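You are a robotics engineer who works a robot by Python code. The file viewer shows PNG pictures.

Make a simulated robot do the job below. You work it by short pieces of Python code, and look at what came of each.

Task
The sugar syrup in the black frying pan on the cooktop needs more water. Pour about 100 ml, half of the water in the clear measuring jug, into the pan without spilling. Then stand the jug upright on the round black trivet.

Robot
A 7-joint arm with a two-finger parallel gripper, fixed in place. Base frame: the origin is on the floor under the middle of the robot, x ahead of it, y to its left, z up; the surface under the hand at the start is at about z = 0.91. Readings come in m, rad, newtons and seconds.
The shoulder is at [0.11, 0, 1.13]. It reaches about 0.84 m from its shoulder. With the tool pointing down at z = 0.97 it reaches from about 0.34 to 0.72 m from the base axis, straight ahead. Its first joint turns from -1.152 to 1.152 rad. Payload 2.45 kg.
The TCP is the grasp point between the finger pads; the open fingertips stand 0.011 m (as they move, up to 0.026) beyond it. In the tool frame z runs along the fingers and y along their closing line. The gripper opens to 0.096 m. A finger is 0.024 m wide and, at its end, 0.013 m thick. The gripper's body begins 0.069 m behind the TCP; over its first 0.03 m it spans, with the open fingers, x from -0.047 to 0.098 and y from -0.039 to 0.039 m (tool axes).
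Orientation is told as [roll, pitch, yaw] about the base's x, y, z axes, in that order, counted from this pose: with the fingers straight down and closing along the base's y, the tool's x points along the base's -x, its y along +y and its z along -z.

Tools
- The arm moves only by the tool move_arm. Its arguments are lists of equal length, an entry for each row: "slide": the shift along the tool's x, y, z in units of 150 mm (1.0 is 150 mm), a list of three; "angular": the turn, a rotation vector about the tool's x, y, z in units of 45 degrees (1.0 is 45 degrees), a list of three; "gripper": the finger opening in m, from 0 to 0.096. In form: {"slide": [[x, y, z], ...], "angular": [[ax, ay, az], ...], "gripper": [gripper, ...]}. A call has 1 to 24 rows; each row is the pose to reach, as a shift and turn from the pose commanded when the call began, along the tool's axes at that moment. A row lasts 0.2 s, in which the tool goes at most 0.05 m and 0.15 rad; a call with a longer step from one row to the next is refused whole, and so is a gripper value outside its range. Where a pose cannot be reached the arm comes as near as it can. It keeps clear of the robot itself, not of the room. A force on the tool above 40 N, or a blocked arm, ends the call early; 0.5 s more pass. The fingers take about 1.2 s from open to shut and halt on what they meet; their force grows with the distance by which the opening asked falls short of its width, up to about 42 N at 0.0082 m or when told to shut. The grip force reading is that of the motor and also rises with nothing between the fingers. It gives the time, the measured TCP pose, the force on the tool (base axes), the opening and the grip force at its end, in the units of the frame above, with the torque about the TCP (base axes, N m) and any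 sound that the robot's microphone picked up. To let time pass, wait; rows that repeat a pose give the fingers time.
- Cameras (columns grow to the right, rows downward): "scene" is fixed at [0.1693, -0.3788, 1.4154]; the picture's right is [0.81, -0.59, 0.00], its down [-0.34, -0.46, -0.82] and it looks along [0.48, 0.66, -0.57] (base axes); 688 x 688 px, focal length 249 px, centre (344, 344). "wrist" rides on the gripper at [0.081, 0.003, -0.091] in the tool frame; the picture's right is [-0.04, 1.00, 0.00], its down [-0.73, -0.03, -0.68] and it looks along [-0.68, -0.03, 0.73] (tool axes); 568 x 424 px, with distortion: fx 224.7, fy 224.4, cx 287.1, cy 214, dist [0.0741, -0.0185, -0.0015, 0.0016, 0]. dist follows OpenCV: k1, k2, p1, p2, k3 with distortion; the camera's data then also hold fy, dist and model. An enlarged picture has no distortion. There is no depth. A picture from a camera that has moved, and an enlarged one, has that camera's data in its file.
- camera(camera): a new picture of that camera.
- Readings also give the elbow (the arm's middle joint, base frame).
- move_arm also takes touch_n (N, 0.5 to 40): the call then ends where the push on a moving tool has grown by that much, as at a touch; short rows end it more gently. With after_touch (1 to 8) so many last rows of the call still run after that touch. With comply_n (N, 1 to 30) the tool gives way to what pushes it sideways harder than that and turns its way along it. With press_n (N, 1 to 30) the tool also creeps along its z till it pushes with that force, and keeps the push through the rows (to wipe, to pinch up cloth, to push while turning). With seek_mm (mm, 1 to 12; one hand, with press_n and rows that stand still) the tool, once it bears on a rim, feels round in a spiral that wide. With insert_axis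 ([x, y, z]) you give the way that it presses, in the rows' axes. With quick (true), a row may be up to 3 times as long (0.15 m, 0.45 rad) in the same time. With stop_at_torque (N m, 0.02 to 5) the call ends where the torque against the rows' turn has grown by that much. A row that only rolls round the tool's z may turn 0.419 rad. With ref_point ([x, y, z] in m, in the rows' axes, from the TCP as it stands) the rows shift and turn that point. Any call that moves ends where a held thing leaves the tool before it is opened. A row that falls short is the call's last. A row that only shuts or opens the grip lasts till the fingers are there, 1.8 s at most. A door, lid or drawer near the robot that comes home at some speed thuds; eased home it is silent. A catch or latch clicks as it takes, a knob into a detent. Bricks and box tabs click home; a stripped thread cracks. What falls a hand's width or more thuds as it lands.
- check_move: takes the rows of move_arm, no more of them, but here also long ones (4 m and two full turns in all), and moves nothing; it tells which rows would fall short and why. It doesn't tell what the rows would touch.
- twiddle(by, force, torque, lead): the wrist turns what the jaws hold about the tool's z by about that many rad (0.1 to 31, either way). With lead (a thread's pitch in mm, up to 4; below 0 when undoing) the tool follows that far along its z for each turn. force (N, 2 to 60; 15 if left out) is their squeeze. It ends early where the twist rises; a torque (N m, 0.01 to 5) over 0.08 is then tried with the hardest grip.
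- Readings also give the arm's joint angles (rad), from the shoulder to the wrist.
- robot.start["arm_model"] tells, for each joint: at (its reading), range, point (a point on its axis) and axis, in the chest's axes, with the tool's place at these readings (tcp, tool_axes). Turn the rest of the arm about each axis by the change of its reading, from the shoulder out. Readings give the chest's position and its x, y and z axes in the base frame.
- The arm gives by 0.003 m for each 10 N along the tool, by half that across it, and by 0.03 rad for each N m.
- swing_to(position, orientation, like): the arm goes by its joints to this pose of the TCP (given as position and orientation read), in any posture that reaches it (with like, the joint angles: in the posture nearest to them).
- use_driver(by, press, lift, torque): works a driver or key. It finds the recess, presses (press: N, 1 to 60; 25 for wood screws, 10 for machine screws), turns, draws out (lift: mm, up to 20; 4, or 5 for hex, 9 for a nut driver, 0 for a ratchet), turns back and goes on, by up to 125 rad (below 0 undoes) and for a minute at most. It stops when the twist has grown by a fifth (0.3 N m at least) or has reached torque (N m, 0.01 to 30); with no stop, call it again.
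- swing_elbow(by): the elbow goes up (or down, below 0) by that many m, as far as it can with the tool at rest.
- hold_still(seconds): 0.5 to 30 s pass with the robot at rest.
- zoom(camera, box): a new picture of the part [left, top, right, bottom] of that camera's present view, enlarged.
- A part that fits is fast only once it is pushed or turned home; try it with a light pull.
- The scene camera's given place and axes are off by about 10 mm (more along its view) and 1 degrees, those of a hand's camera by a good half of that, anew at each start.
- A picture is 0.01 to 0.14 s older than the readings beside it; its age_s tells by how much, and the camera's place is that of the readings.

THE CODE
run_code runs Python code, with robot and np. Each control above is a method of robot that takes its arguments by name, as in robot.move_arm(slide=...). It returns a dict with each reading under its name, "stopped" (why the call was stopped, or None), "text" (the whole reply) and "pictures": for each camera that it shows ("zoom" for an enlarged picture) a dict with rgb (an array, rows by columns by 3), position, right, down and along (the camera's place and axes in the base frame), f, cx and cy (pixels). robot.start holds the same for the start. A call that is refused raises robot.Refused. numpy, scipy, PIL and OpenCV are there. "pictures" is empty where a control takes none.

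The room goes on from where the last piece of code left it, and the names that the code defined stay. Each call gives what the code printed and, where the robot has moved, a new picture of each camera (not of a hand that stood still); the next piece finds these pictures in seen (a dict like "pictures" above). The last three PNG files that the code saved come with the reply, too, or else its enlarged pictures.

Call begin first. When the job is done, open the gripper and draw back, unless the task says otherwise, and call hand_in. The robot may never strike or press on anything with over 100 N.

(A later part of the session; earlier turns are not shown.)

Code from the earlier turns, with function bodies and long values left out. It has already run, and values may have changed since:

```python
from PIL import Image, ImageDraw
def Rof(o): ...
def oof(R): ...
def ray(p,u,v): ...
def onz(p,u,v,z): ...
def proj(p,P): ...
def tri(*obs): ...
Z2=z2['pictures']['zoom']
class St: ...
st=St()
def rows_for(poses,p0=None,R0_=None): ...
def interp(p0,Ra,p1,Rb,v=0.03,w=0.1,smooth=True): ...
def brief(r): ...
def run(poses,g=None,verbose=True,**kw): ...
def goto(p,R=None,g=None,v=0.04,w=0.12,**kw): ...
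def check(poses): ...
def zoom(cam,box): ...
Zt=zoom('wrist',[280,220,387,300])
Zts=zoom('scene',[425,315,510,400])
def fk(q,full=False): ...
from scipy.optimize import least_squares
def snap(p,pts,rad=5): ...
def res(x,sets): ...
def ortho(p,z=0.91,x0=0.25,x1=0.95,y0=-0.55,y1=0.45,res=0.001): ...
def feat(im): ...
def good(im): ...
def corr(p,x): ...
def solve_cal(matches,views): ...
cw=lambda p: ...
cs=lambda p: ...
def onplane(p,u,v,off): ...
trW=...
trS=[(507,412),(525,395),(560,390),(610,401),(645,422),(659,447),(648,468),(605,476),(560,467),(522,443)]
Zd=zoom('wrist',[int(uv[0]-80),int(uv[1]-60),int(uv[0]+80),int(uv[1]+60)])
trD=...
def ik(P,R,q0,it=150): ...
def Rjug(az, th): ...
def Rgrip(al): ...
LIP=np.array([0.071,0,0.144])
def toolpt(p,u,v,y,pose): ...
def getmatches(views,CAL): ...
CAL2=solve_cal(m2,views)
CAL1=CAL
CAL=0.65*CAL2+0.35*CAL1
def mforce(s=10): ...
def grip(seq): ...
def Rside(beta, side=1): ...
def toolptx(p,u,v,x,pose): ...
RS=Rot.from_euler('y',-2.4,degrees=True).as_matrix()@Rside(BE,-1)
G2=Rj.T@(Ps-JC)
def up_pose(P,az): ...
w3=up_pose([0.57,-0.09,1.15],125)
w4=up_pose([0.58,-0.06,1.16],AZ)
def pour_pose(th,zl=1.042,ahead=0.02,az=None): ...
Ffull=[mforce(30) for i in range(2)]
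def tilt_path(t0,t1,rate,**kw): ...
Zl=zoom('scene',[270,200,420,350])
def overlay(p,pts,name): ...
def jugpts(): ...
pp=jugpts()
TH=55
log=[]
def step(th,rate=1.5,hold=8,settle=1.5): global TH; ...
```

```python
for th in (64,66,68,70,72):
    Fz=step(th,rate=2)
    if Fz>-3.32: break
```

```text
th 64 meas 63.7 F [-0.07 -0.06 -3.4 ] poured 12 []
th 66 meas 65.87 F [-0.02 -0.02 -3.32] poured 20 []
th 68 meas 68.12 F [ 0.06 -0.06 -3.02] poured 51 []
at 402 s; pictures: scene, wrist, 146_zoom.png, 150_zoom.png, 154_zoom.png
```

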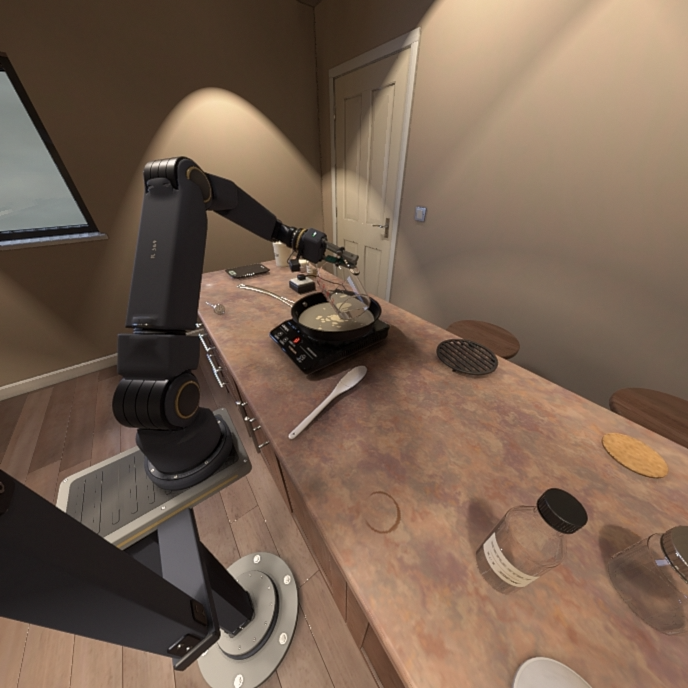

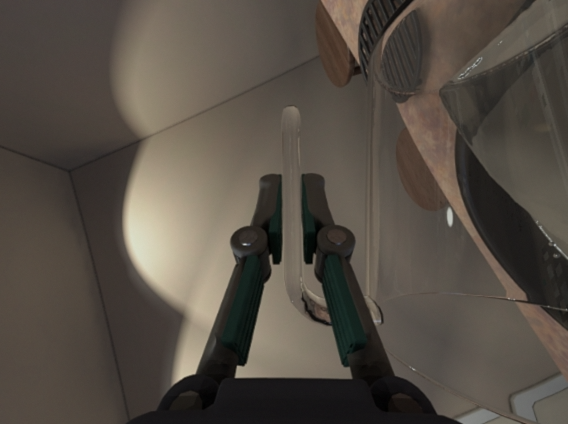

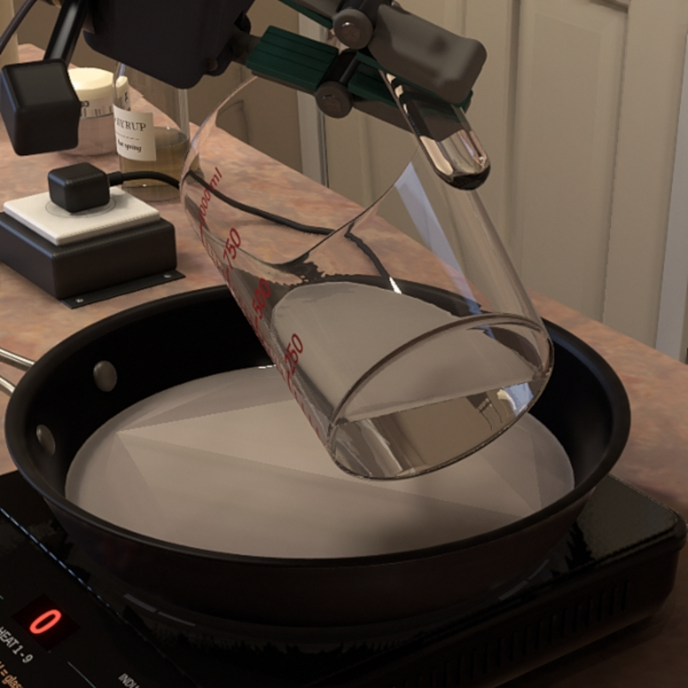

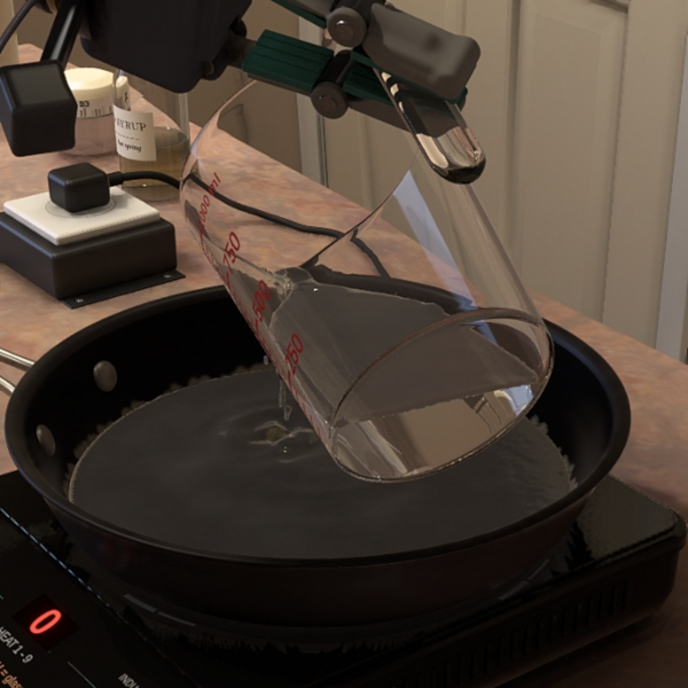

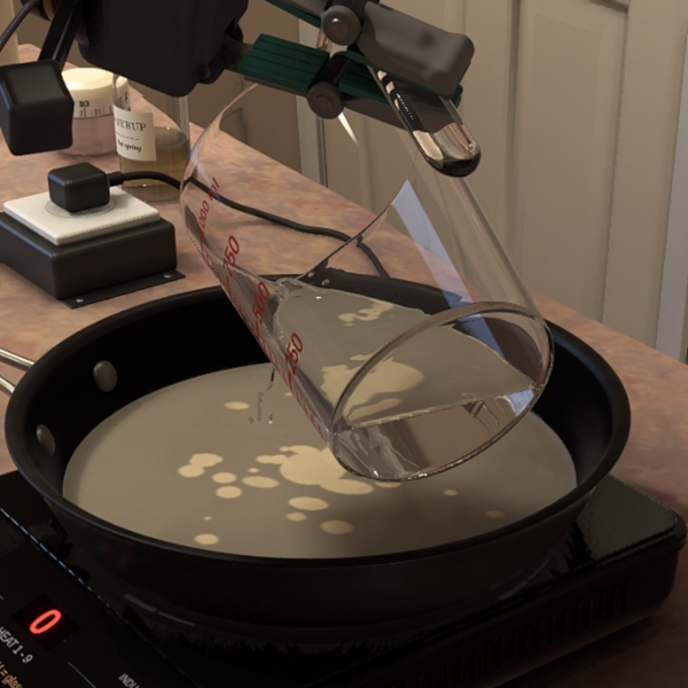

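```python
F=mforce(12);print('68 again',F,round((3.52+F[2])/9.81*1000))
step(70,rate=2,hold=15,settle=4)
Zm=zoom('scene',[290,250,390,350])
```

```text
68 again [-0.09 -0.02 -2.91] 62
th 70 meas 69.7 F [-0.02 -0.02 -2.85] poured 68 []
at 438 s; pictures: scene, wrist, 160_zoom.png, 163_zoom.png
```

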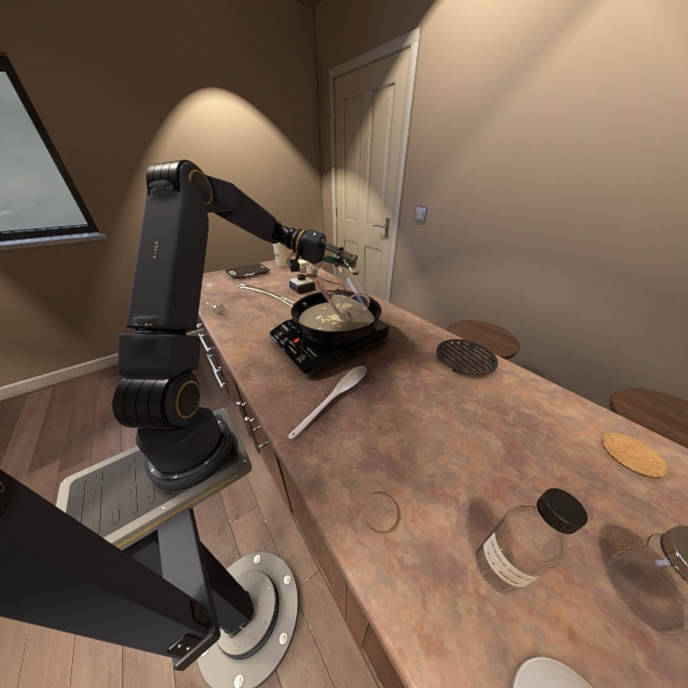

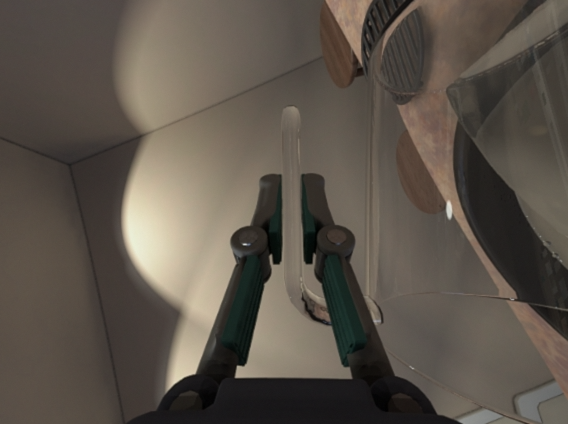

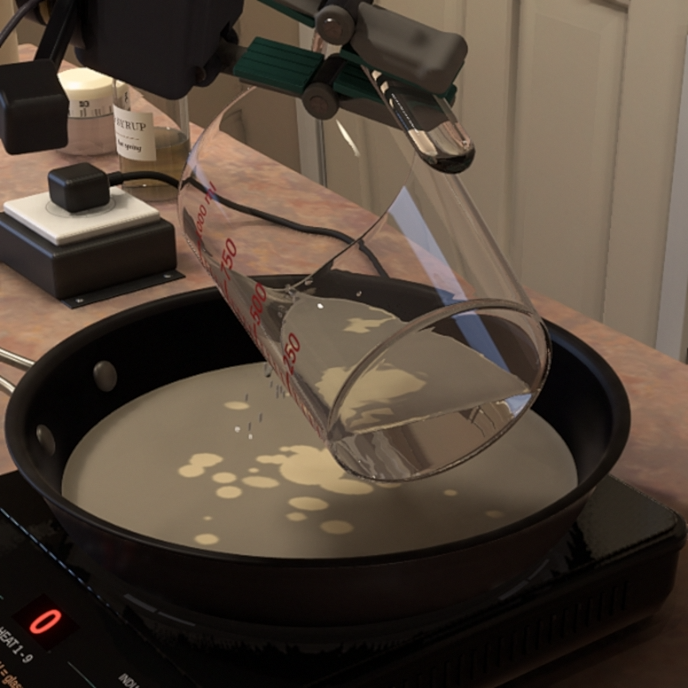

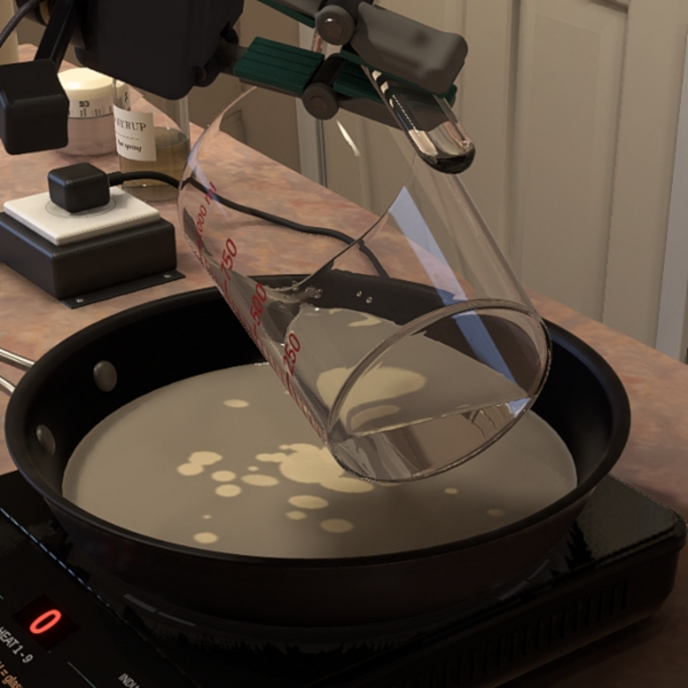

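```python
F=mforce(20);print('70 again',F,round((3.52+F[2])/9.81*1000))
step(71.7,rate=2,hold=30,settle=5)
Zm=zoom('scene',[290,250,390,350])
```

```text
70 again [ 0.   -0.07 -2.77] 76
th 71.7 meas 71.54 F [ 0.01 -0.01 -2.52] poured 102 []
at 495 s; pictures: scene, wrist, 167_zoom.png, 170_zoom.png
```

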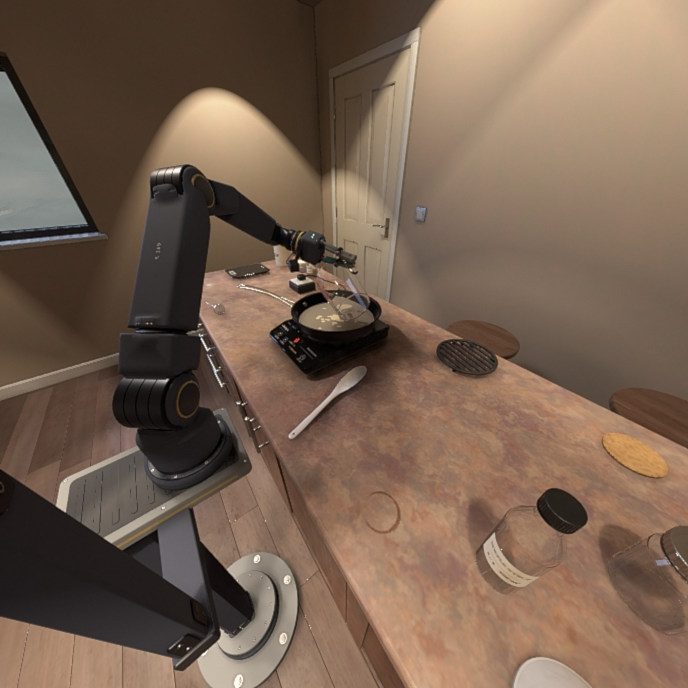

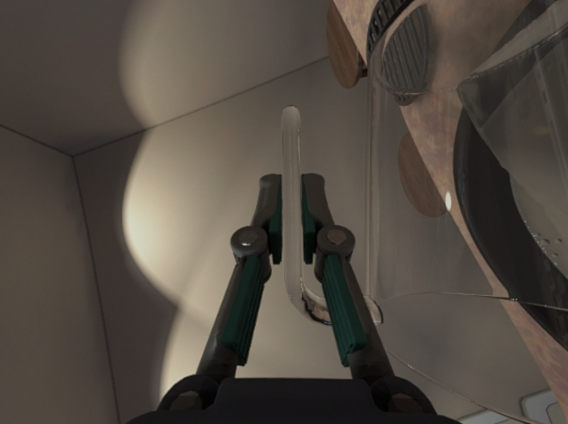

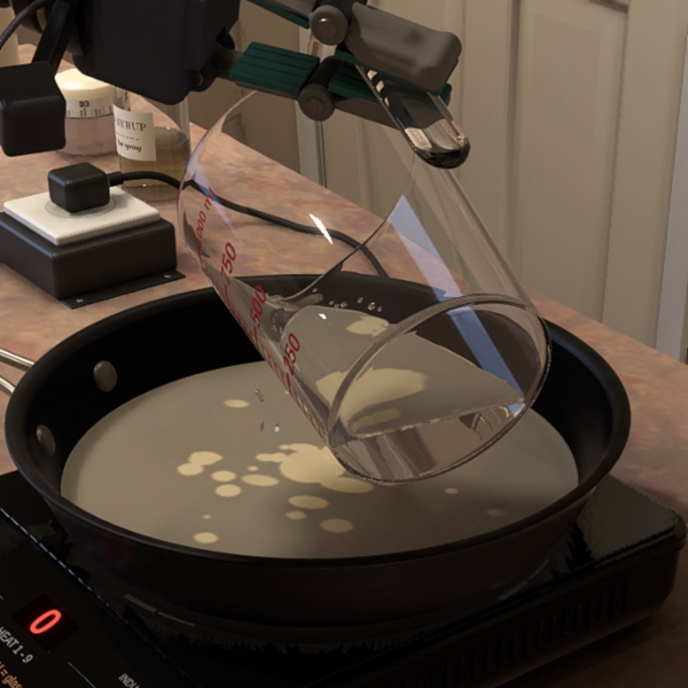

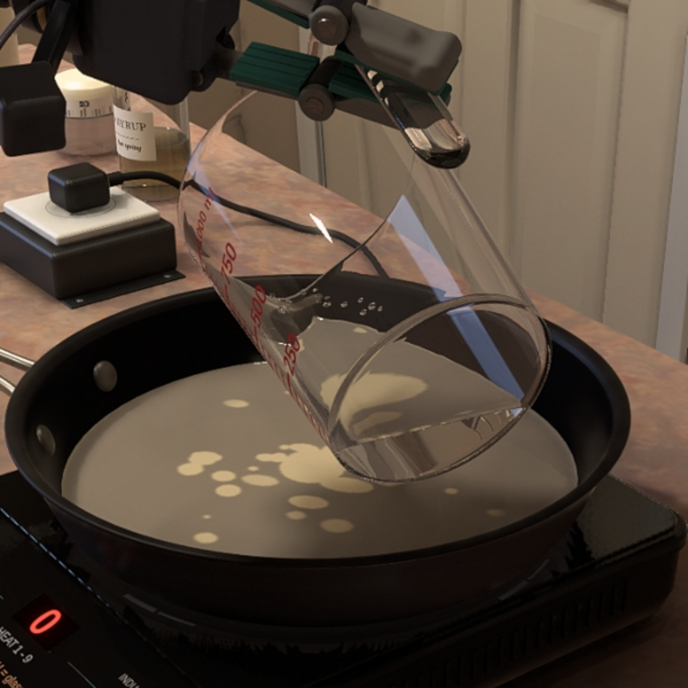

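```python
run(tilt_path(TH,68,3,zl=1.040)+tilt_path(68,55,6,zl=1.040));TH=55
goto(*pour_pose(48,zl=1.052),v=0.006,w=0.03);TH=48
robot.hold_still(seconds=2)
Fs=[mforce(30) for i in range(2)];print(Fs,[round((3.52+F[2])/9.81*1000) for F in Fs])
run(tilt_path(48,15,8,zl=1.052))
goto(*w4,v=0.012,w=0.04)
robot.hold_still(seconds=2)
Fs=[mforce(30) for i in range(1)];print(Fs,[round((3.505+F[2])/9.81*1000) for F in Fs])
Wl=robot.camera(camera='wrist')['pictures']['wrist']
Zl1=zoom('wrist',[200,60,568,336])
Zl2=zoom('wrist',[220,20,370,132])
Zls=zoom('scene',[270,250,430,410])
```

```text
t 499.0 p [0.576, 0.1401, 1.2083] o [-1.076, -0.44, 0.499] F [-0.2, 0.6, -1.6] T [-0.07, 0.0, -0.02] w 0.0097 27.3 q [-0.822, 0.443, -0.159, 1.592, -1.122, 1.312, 0.883] stop None
t 500.7 p [0.5743, 0.1242, 1.2217] o [-0.967, -0.518, 0.448] F [-0.1, -0.4, -2.4] T [-0.13, 0.01, 0.02] w 0.0097 27.2 q [-0.784, 0.351, -0.159, 1.637, -1.082, 1.234, 0.901] stop None
[array([ 0.01, -0.04, -2.53]), array([-0.02,  0.05, -2.53])] [101, 101]
t 567.3 p [0.5647, 0.0763, 1.1904] o [-0.308, -0.762, 0.043] F [0.0, 0.7, -2.3] T [-0.22, 0.02, 0.01] w 0.0097 27.6 q [-0.606, 0.103, -0.208, 1.93, -0.894, 0.696, 1.077] stop None
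t 571.3 p [0.579, -0.0587, 1.1606] o [0.049, -0.782, -0.21] F [-1.5, 0.0, -3.4] T [-0.2, 0.02, 0.01] w 0.0097 27.1 q [-0.091, 0.084, -0.222, 2.056, 0.03, 0.222, 0.04] stop None
[array([ 0.04,  0.01, -2.51])] [101]
at 603 s; pictures: scene, wrist, 182_zoom.png, 183_zoom.png, 184_zoom.png
```

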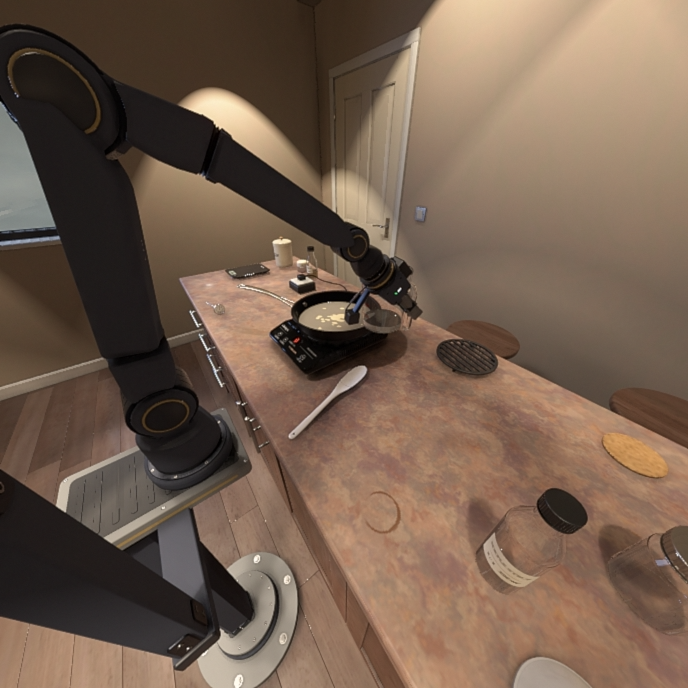

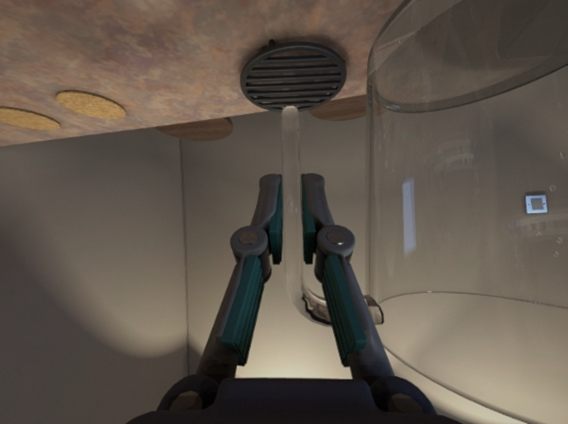

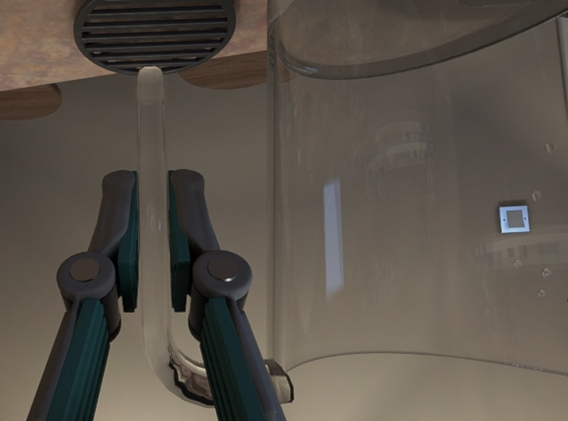

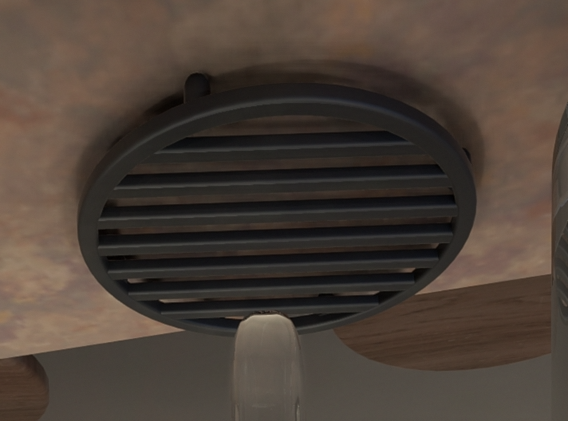

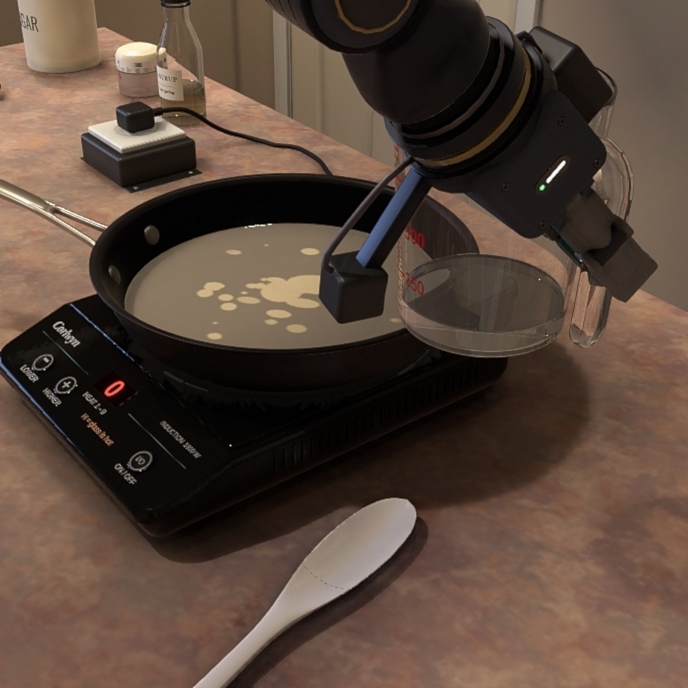

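```python
trL=[(79,225),(100,165),(160,112),(230,88),(300,85),(380,102),(450,150),(476,205),(450,262),(390,305),(330,326),(190,333),(120,298)]
for C in (CAL,CAL2,CAL1):
    w_=lambda p:corr(p,C[:6]);s_=lambda p:corr(p,C[6:12])
    f=least_squares(res,[0.85,-0.1,0.93,0.08],args=([(w_(Zt),trW),(s_(Z2),trS),(w_(Zd),trD),(w_(Zl2),trL)],));print('trivet',f.x,np.abs(f.fun).max())
    f2=least_squares(lambda x:res([x[0],x[1],C[12]+0.018,x[2]],[(w_(Zd),trD),(w_(Zl2),trL)]),[0.85,-0.1,0.08]);print('  fixed z',f2.x)
    print('  foot',tri((w_(Zt),252,108),(s_(Zts),234,460),(w_(Zd),247,55),(w_(Zl2),197,78)))
TC=np.array([0.853,-0.090]);AZP=58
def place_pose(zb,c=None):
    c=TC if c is None else c
    Rj=Rjug(AZP,0);return np.array([c[0],c[1],zb])+Rj@G2,Rj@RS
check([place_pose(1.02),place_pose(0.97),place_pose(0.925)])
goto(*place_pose(1.02),v=0.015,w=0.05)
goto(*place_pose(0.97),v=0.008)
robot.hold_still(seconds=1)
Wm=robot.camera(camera='wrist')['pictures']['wrist']
Zn=zoom('scene',[410,280,520,390])
Zn2=zoom('wrist',[268,0,568,225])
```

```text
trivet [ 0.8527 -0.0938  0.9273  0.0905] 0.004836617250061015
  fixed z [ 0.8532 -0.094   0.0908]
  foot (array([ 0.772 , -0.1083,  0.9092]), [0.0032, 0.0025, 0.0017, 0.0006])
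trivet [ 0.8523 -0.0948  0.9255  0.0901] 0.007010230375938412
  fixed z [ 0.8558 -0.0944  0.0908]
  foot (array([ 0.7738, -0.1086,  0.9056]), [0.0025, 0.0029, 0.002, 0.0025])
trivet [ 0.8534 -0.0921  0.9307  0.0915] 0.009168971323914393
  fixed z [ 0.8484 -0.0933  0.0908]
  foot (array([ 0.7688, -0.1076,  0.9157]), [0.0046, 0.0028, 0.0013, 0.003])
every row is in reach
t 609.2 p [0.8006, -0.1655, 1.1104] o [0.065, -0.785, -0.606] F [-0.1, 0.0, -3.1] T [-0.19, 0.13, -0.04] w 0.0097 27.5 q [-0.03, 0.923, -0.44, 0.937, 0.115, 0.579, 0.398] stop None
t 611.7 p [0.8002, -0.1674, 1.0608] o [0.064, -0.788, -0.606] F [0.7, 0.0, -2.6] T [-0.22, 0.12, -0.03] w 0.0097 27.6 q [-0.037, 0.977, -0.436, 1.009, 0.119, 0.459, 0.415] stop None
at 613 s; pictures: scene, wrist, 192_zoom.png, 193_zoom.png
```

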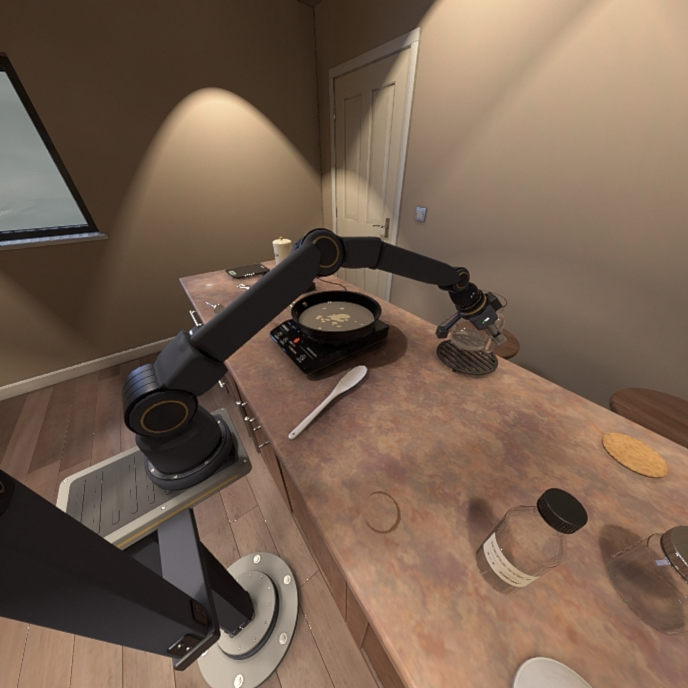

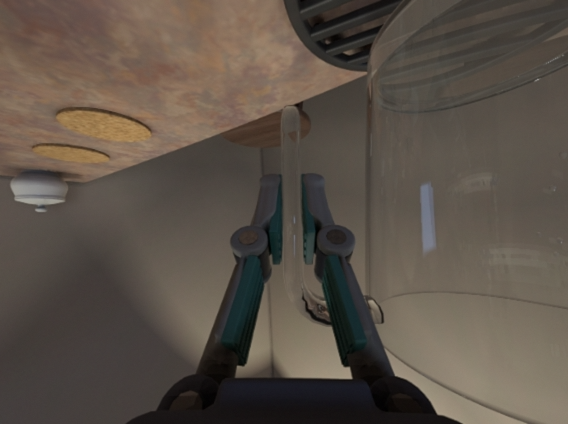

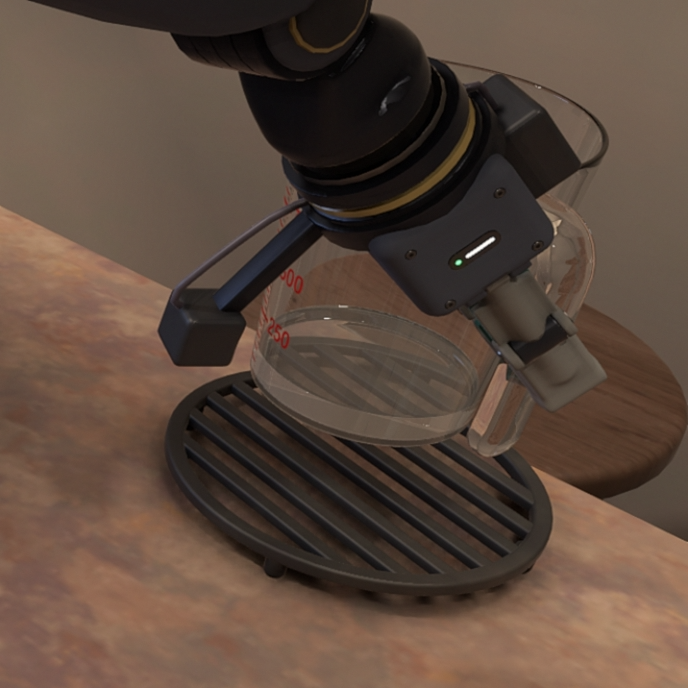

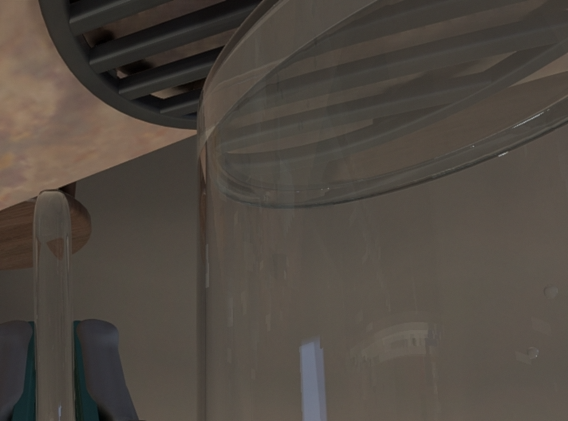

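```python
TC=np.array([0.8535,-0.094])
goto(*place_pose(0.943),v=0.006,touch_n=3)
print(mforce(2))
zb=0.943
while zb>0.915:
    zb-=0.0015
    r=run([place_pose(zb)],verbose=False);F=mforce(1.5)
    print(round(zb,4),st.last['position'],F,st.last['torque'])
    if F[2]>-0.9 or r['stopped']: break
Zo=zoom('scene',[410,290,520,400])
Zo2=zoom('wrist',[268,0,568,225])
```

```text
t 614.6 p [0.8003, -0.1715, 1.0328] o [0.064, -0.788, -0.606] F [0.8, 0.1, -1.5] T [-0.2, 0.13, 0.03] w 0.0097 28.2 q [-0.03, 1.016, -0.429, 1.028, 0.124, 0.4, 0.417] stop None
[ 0.18 -0.14 -2.8 ]
0.9415 [0.8008, -0.1696, 1.0322] [ 0.16 -0.14 -2.47] [-0.18, 0.09, 0.0]
0.94 [0.8001, -0.1699, 1.0305] [ 0.12 -0.04 -2.33] [-0.21, 0.14, 0.01]
0.9385 [0.7999, -0.1717, 1.0302] [ 0.    0.08 -2.55] [-0.19, 0.1, -0.02]
0.937 [0.8006, -0.1712, 1.0269] [-0.03 -0.04 -2.51] [-0.17, 0.13, 0.01]
0.9355 [0.8001, -0.1713, 1.0255] [ 0.11  0.22 -2.51] [-0.2, 0.11, -0.02]
0.934 [0.8002, -0.171, 1.0244] [-0.05  0.02 -2.35] [-0.22, 0.13, 0.02]
0.9325 [0.7997, -0.1704, 1.0225] [ 0.13 -0.11 -2.45] [-0.16, 0.12, -0.02]
0.931 [0.8009, -0.1712, 1.0215] [-0.06 -0.08 -2.42] [-0.22, 0.13, 0.0]
0.9295 [0.8011, -0.1722, 1.0194] [ 0.03 -0.18 -2.36] [-0.15, 0.08, 0.02]
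0.928 [0.7987, -0.1713, 1.0179] [ 0.07  0.09 -2.61] [-0.19, 0.1, 0.02]
0.9265 [0.8008, -0.1715, 1.0166] [-0.04  0.12 -2.65] [-0.22, 0.14, 0.03]
0.925 [0.8006, -0.1703, 1.0158] [ 0.01 -0.43 -0.82] [-0.15, 0.02, -0.01]
at 641 s; pictures: scene, wrist, 221_zoom.png, 222_zoom.png
```

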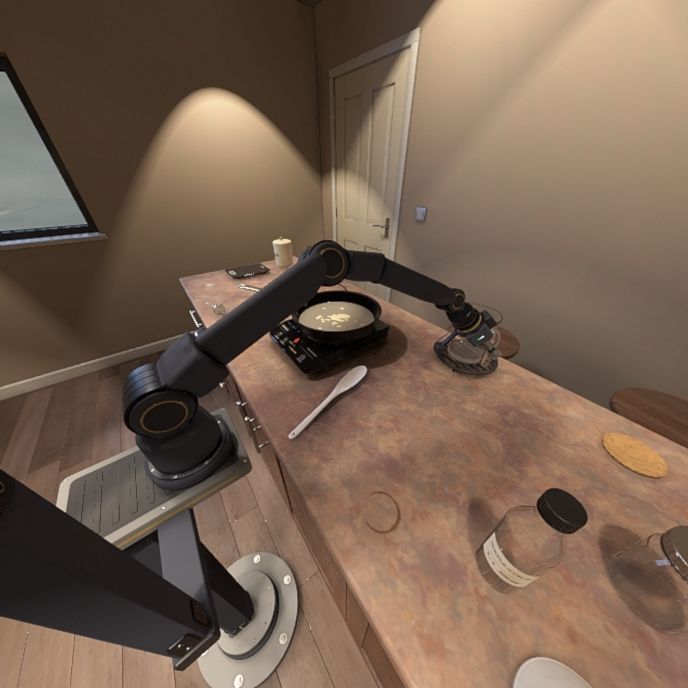

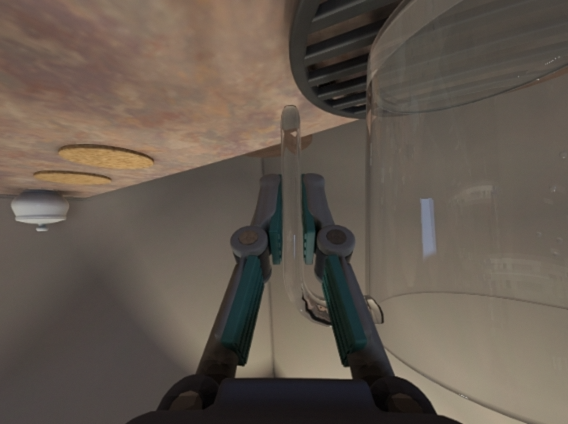

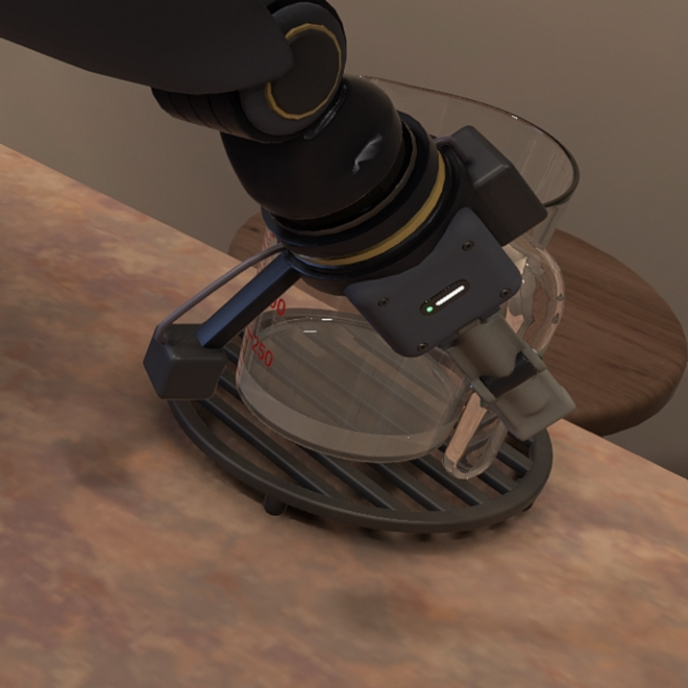

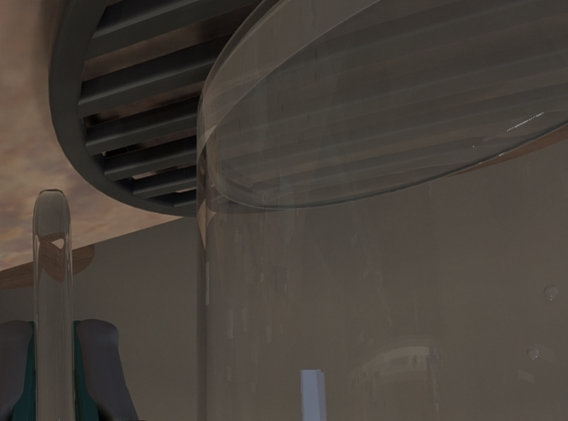

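```python
zb-=0.0008
run([place_pose(zb)]);print(mforce(2))
grip([0.004,0.008,0.012,0.016,0.02,0.024,0.027,0.027])
print(mforce(3));brief(st.last)
Zp=zoom('wrist',[200,60,568,336])
Zps=zoom('scene',[410,290,520,400])
```

```text
t 641.2 p [0.7998, -0.1701, 1.0158] o [0.071, -0.792, -0.61] F [0.4, -1.5, 0.9] T [-0.09, -0.02, -0.08] w 0.0097 27.5 q [-0.033, 1.038, -0.429, 1.051, 0.129, 0.353, 0.426] stop None
[ 0.63 -1.41  2.51]
t 645.4 p [0.7994, -0.1699, 1.0159] o [0.07, -0.79, -0.612] F [0.5, 0.4, 0.1] T [-0.03, 0.0, -0.03] w 0.0273 0.0 q [-0.033, 1.038, -0.429, 1.051, 0.129, 0.354, 0.428] stop None
[0.23 0.04 0.05]
t 648.4 p [0.7994, -0.17, 1.0159] o [0.07, -0.79, -0.612] F [-0.3, 0.4, -0.7] T [-0.01, 0.01, 0.0] w 0.0273 0.1 q [-0.033, 1.038, -0.429, 1.051, 0.129, 0.354, 0.428] stop None
at 648 s; pictures: scene, wrist, 228_zoom.png, 229_zoom.png
```

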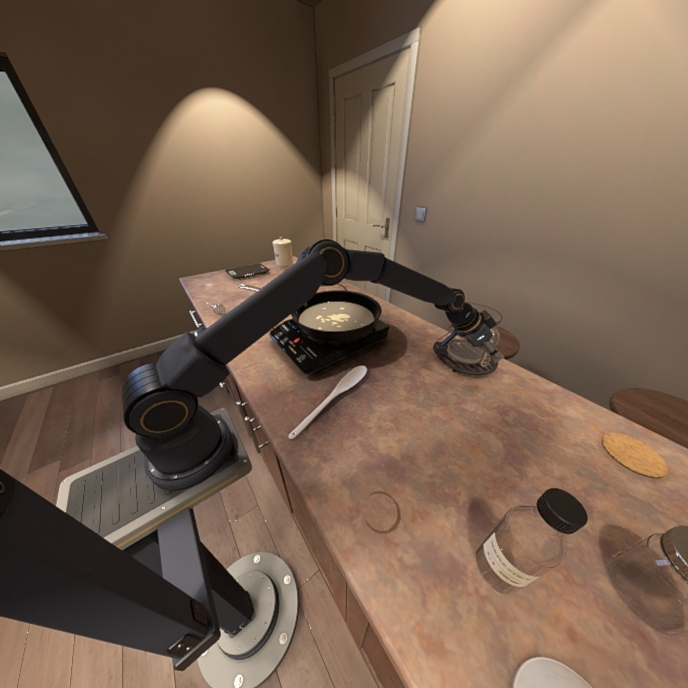

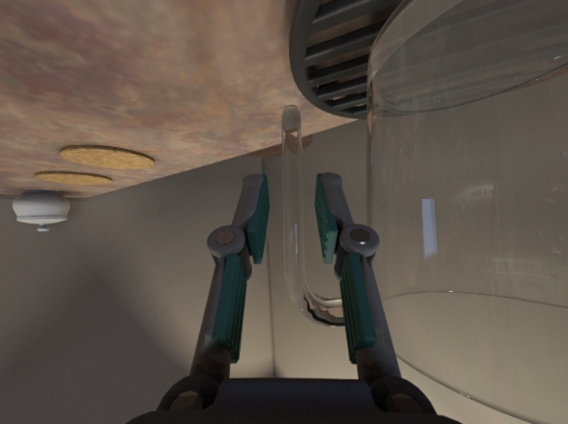

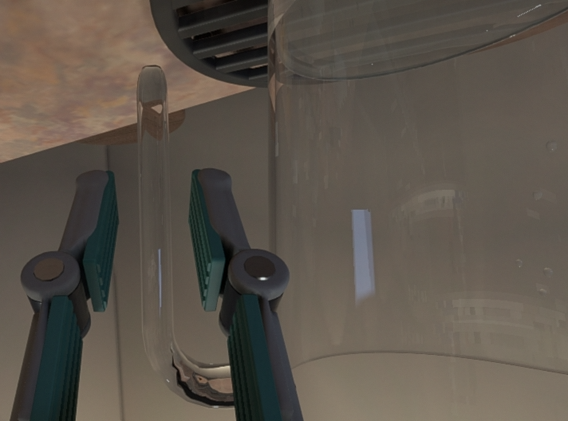

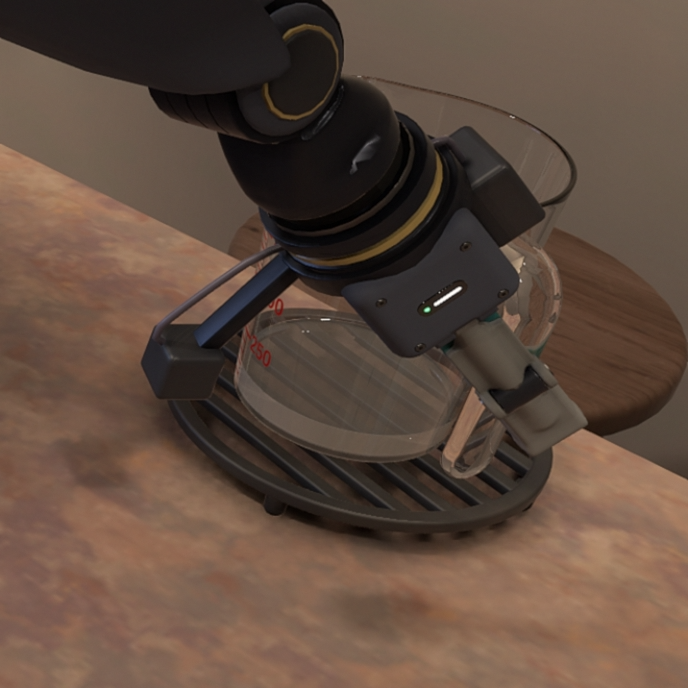

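```python
Rj=Rjug(AZP,0);Pp=st.p.copy()
r=goto(Pp+Rj@np.array([-0.001,0.05,0.008]),touch_n=3)
if not r['stopped']:
    goto(Pp+Rj@np.array([-0.001,0.075,0.02]),v=0.01)
    robot.hold_still(seconds=1)
    Zq=zoom('wrist',[330,10,558,180])
    Zqs=zoom('scene',[410,290,520,400])
```

```text
t 651.0 p [0.7585, -0.1449, 1.0223] o [0.058, -0.782, -0.604] F [0.2, 0.0, 0.0] T [-0.03, -0.03, 0.01] w 0.0273 0.0 q [-0.145, 0.897, -0.478, 1.335, 0.115, 0.246, 0.45] stop None
t 652.4 p [0.7361, -0.133, 1.0339] o [0.06, -0.779, -0.603] F [-0.1, 0.2, 0.4] T [-0.04, -0.03, 0.02] w 0.0273 0.1 q [-0.209, 0.82, -0.513, 1.457, 0.106, 0.213, 0.464] stop None
at 653 s; pictures: scene, wrist, 234_zoom.png, 235_zoom.png
```

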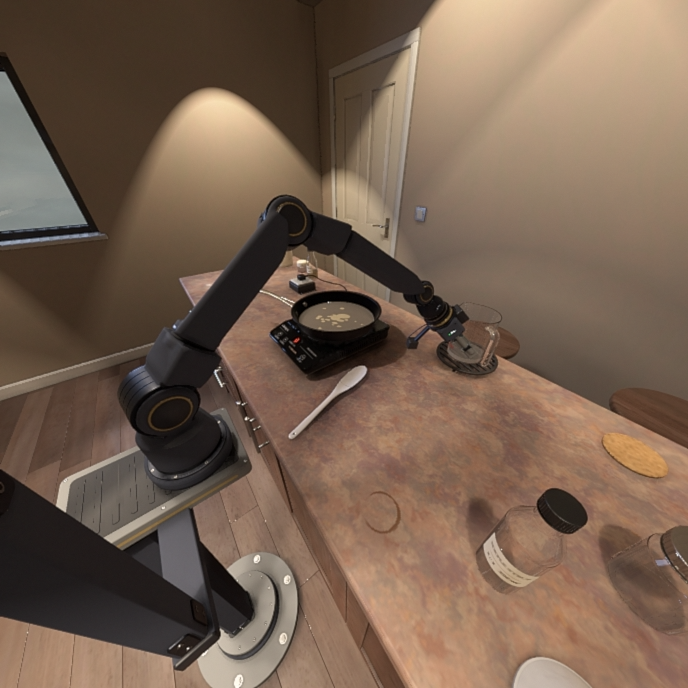

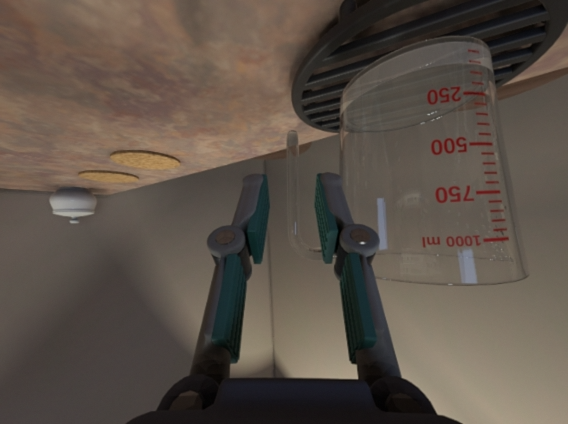

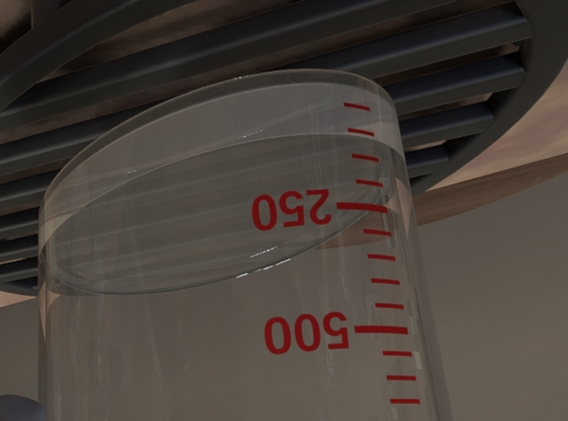

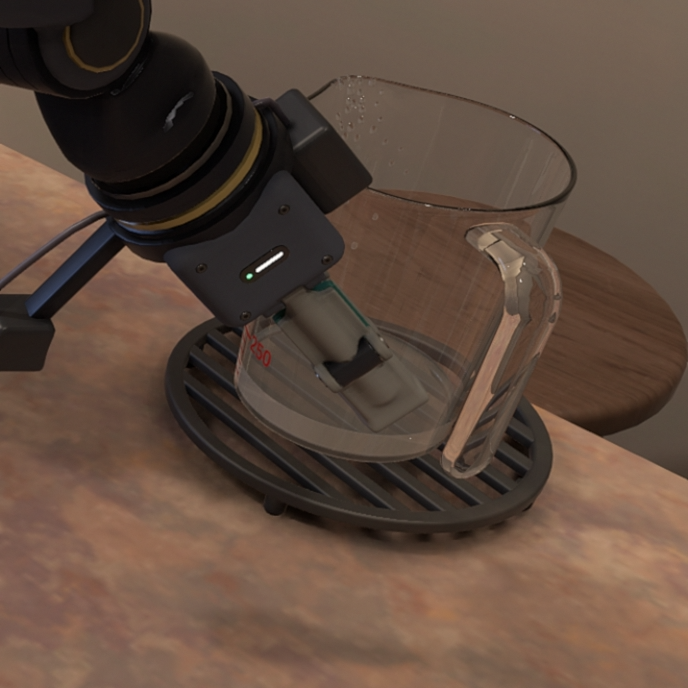

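```python
goto([0.66,-0.12,1.12],v=0.02)
goto([0.52,0.02,1.28],Rof([0,0,0]),v=0.03,w=0.08)
grip([0.096])
robot.hold_still(seconds=2)
Za_=zoom('scene',[250,260,530,460])
Zb_=zoom('wrist',[170,40,560,330])
Zc_=zoom('scene',[415,285,520,390])
```

```text
t 655.5 p [0.6585, -0.1178, 1.1189] o [0.058, -0.782, -0.602] F [-0.3, 0.0, 0.8] T [-0.03, 0.01, -0.01] w 0.0273 0.0 q [-0.412, 0.496, -0.681, 1.744, 0.024, 0.262, 0.468] stop None
t 659.6 p [0.5195, 0.0203, 1.2782] o [0.0, 0.001, 0.0] F [0.7, -0.6, -1.0] T [0.0, -0.01, 0.0] w 0.0273 0.0 q [-0.339, 0.304, -0.414, 1.162, 0.122, 1.698, -0.042] stop None
t 661.0 p [0.5195, 0.0203, 1.2781] o [0.0, 0.001, 0.0] F [0.5, 0.0, 0.5] T [0.02, 0.02, 0.01] w 0.096 0.0 q [-0.339, 0.305, -0.414, 1.162, 0.122, 1.698, -0.042] stop None
at 663 s; pictures: scene, wrist, 241_zoom.png, 242_zoom.png, 243_zoom.png
```

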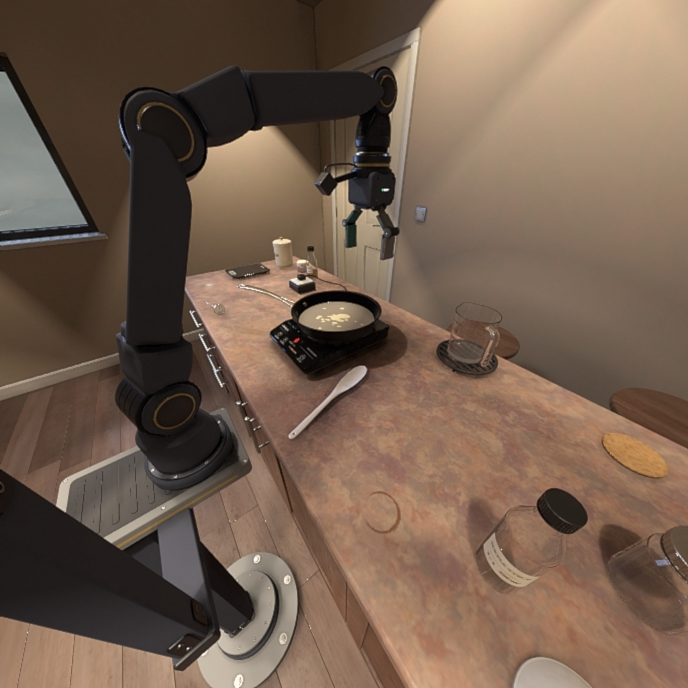

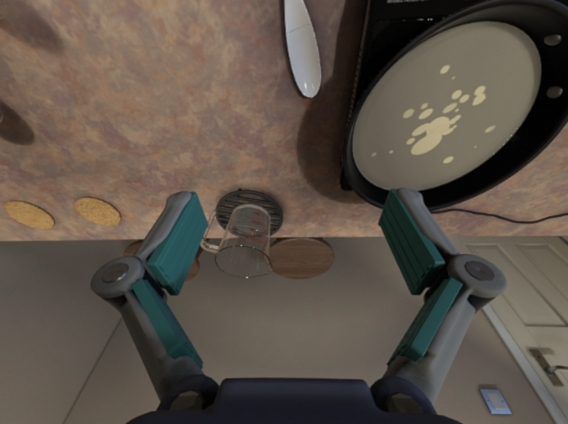

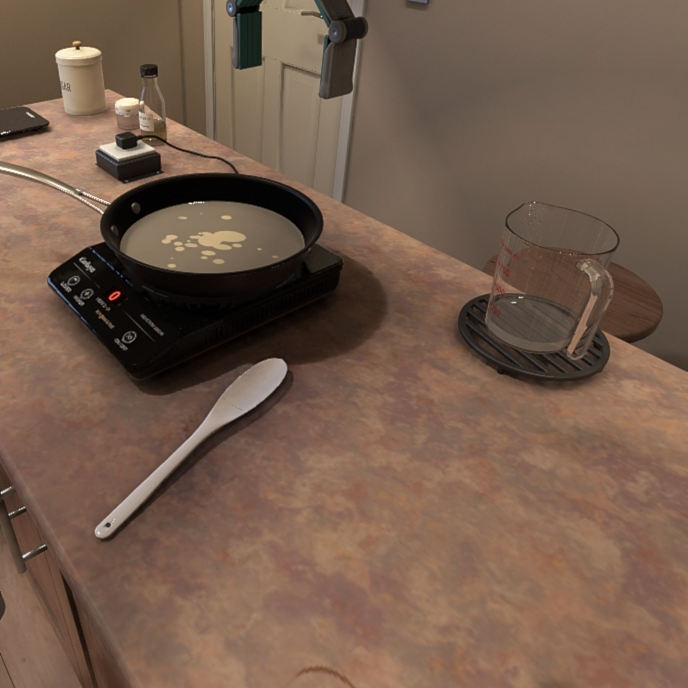

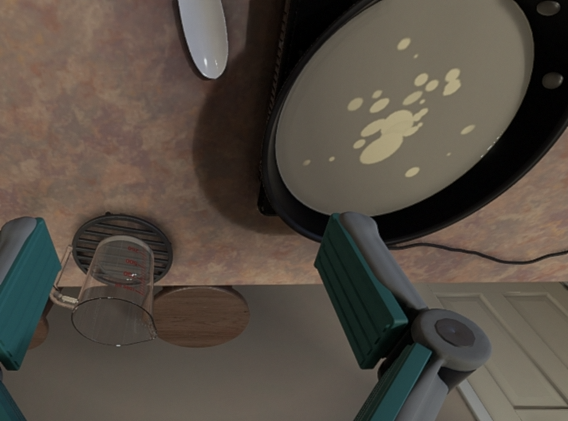

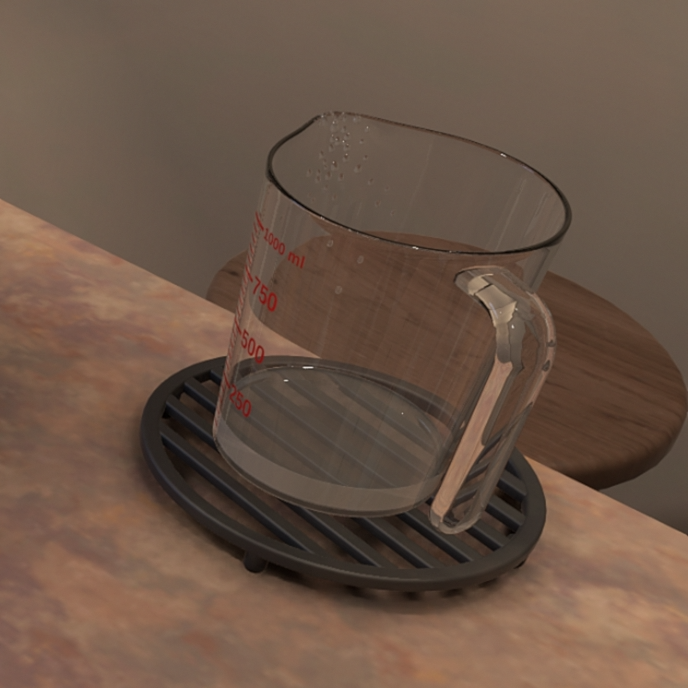

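Request:
hand_in()

```text
Handed in.
```

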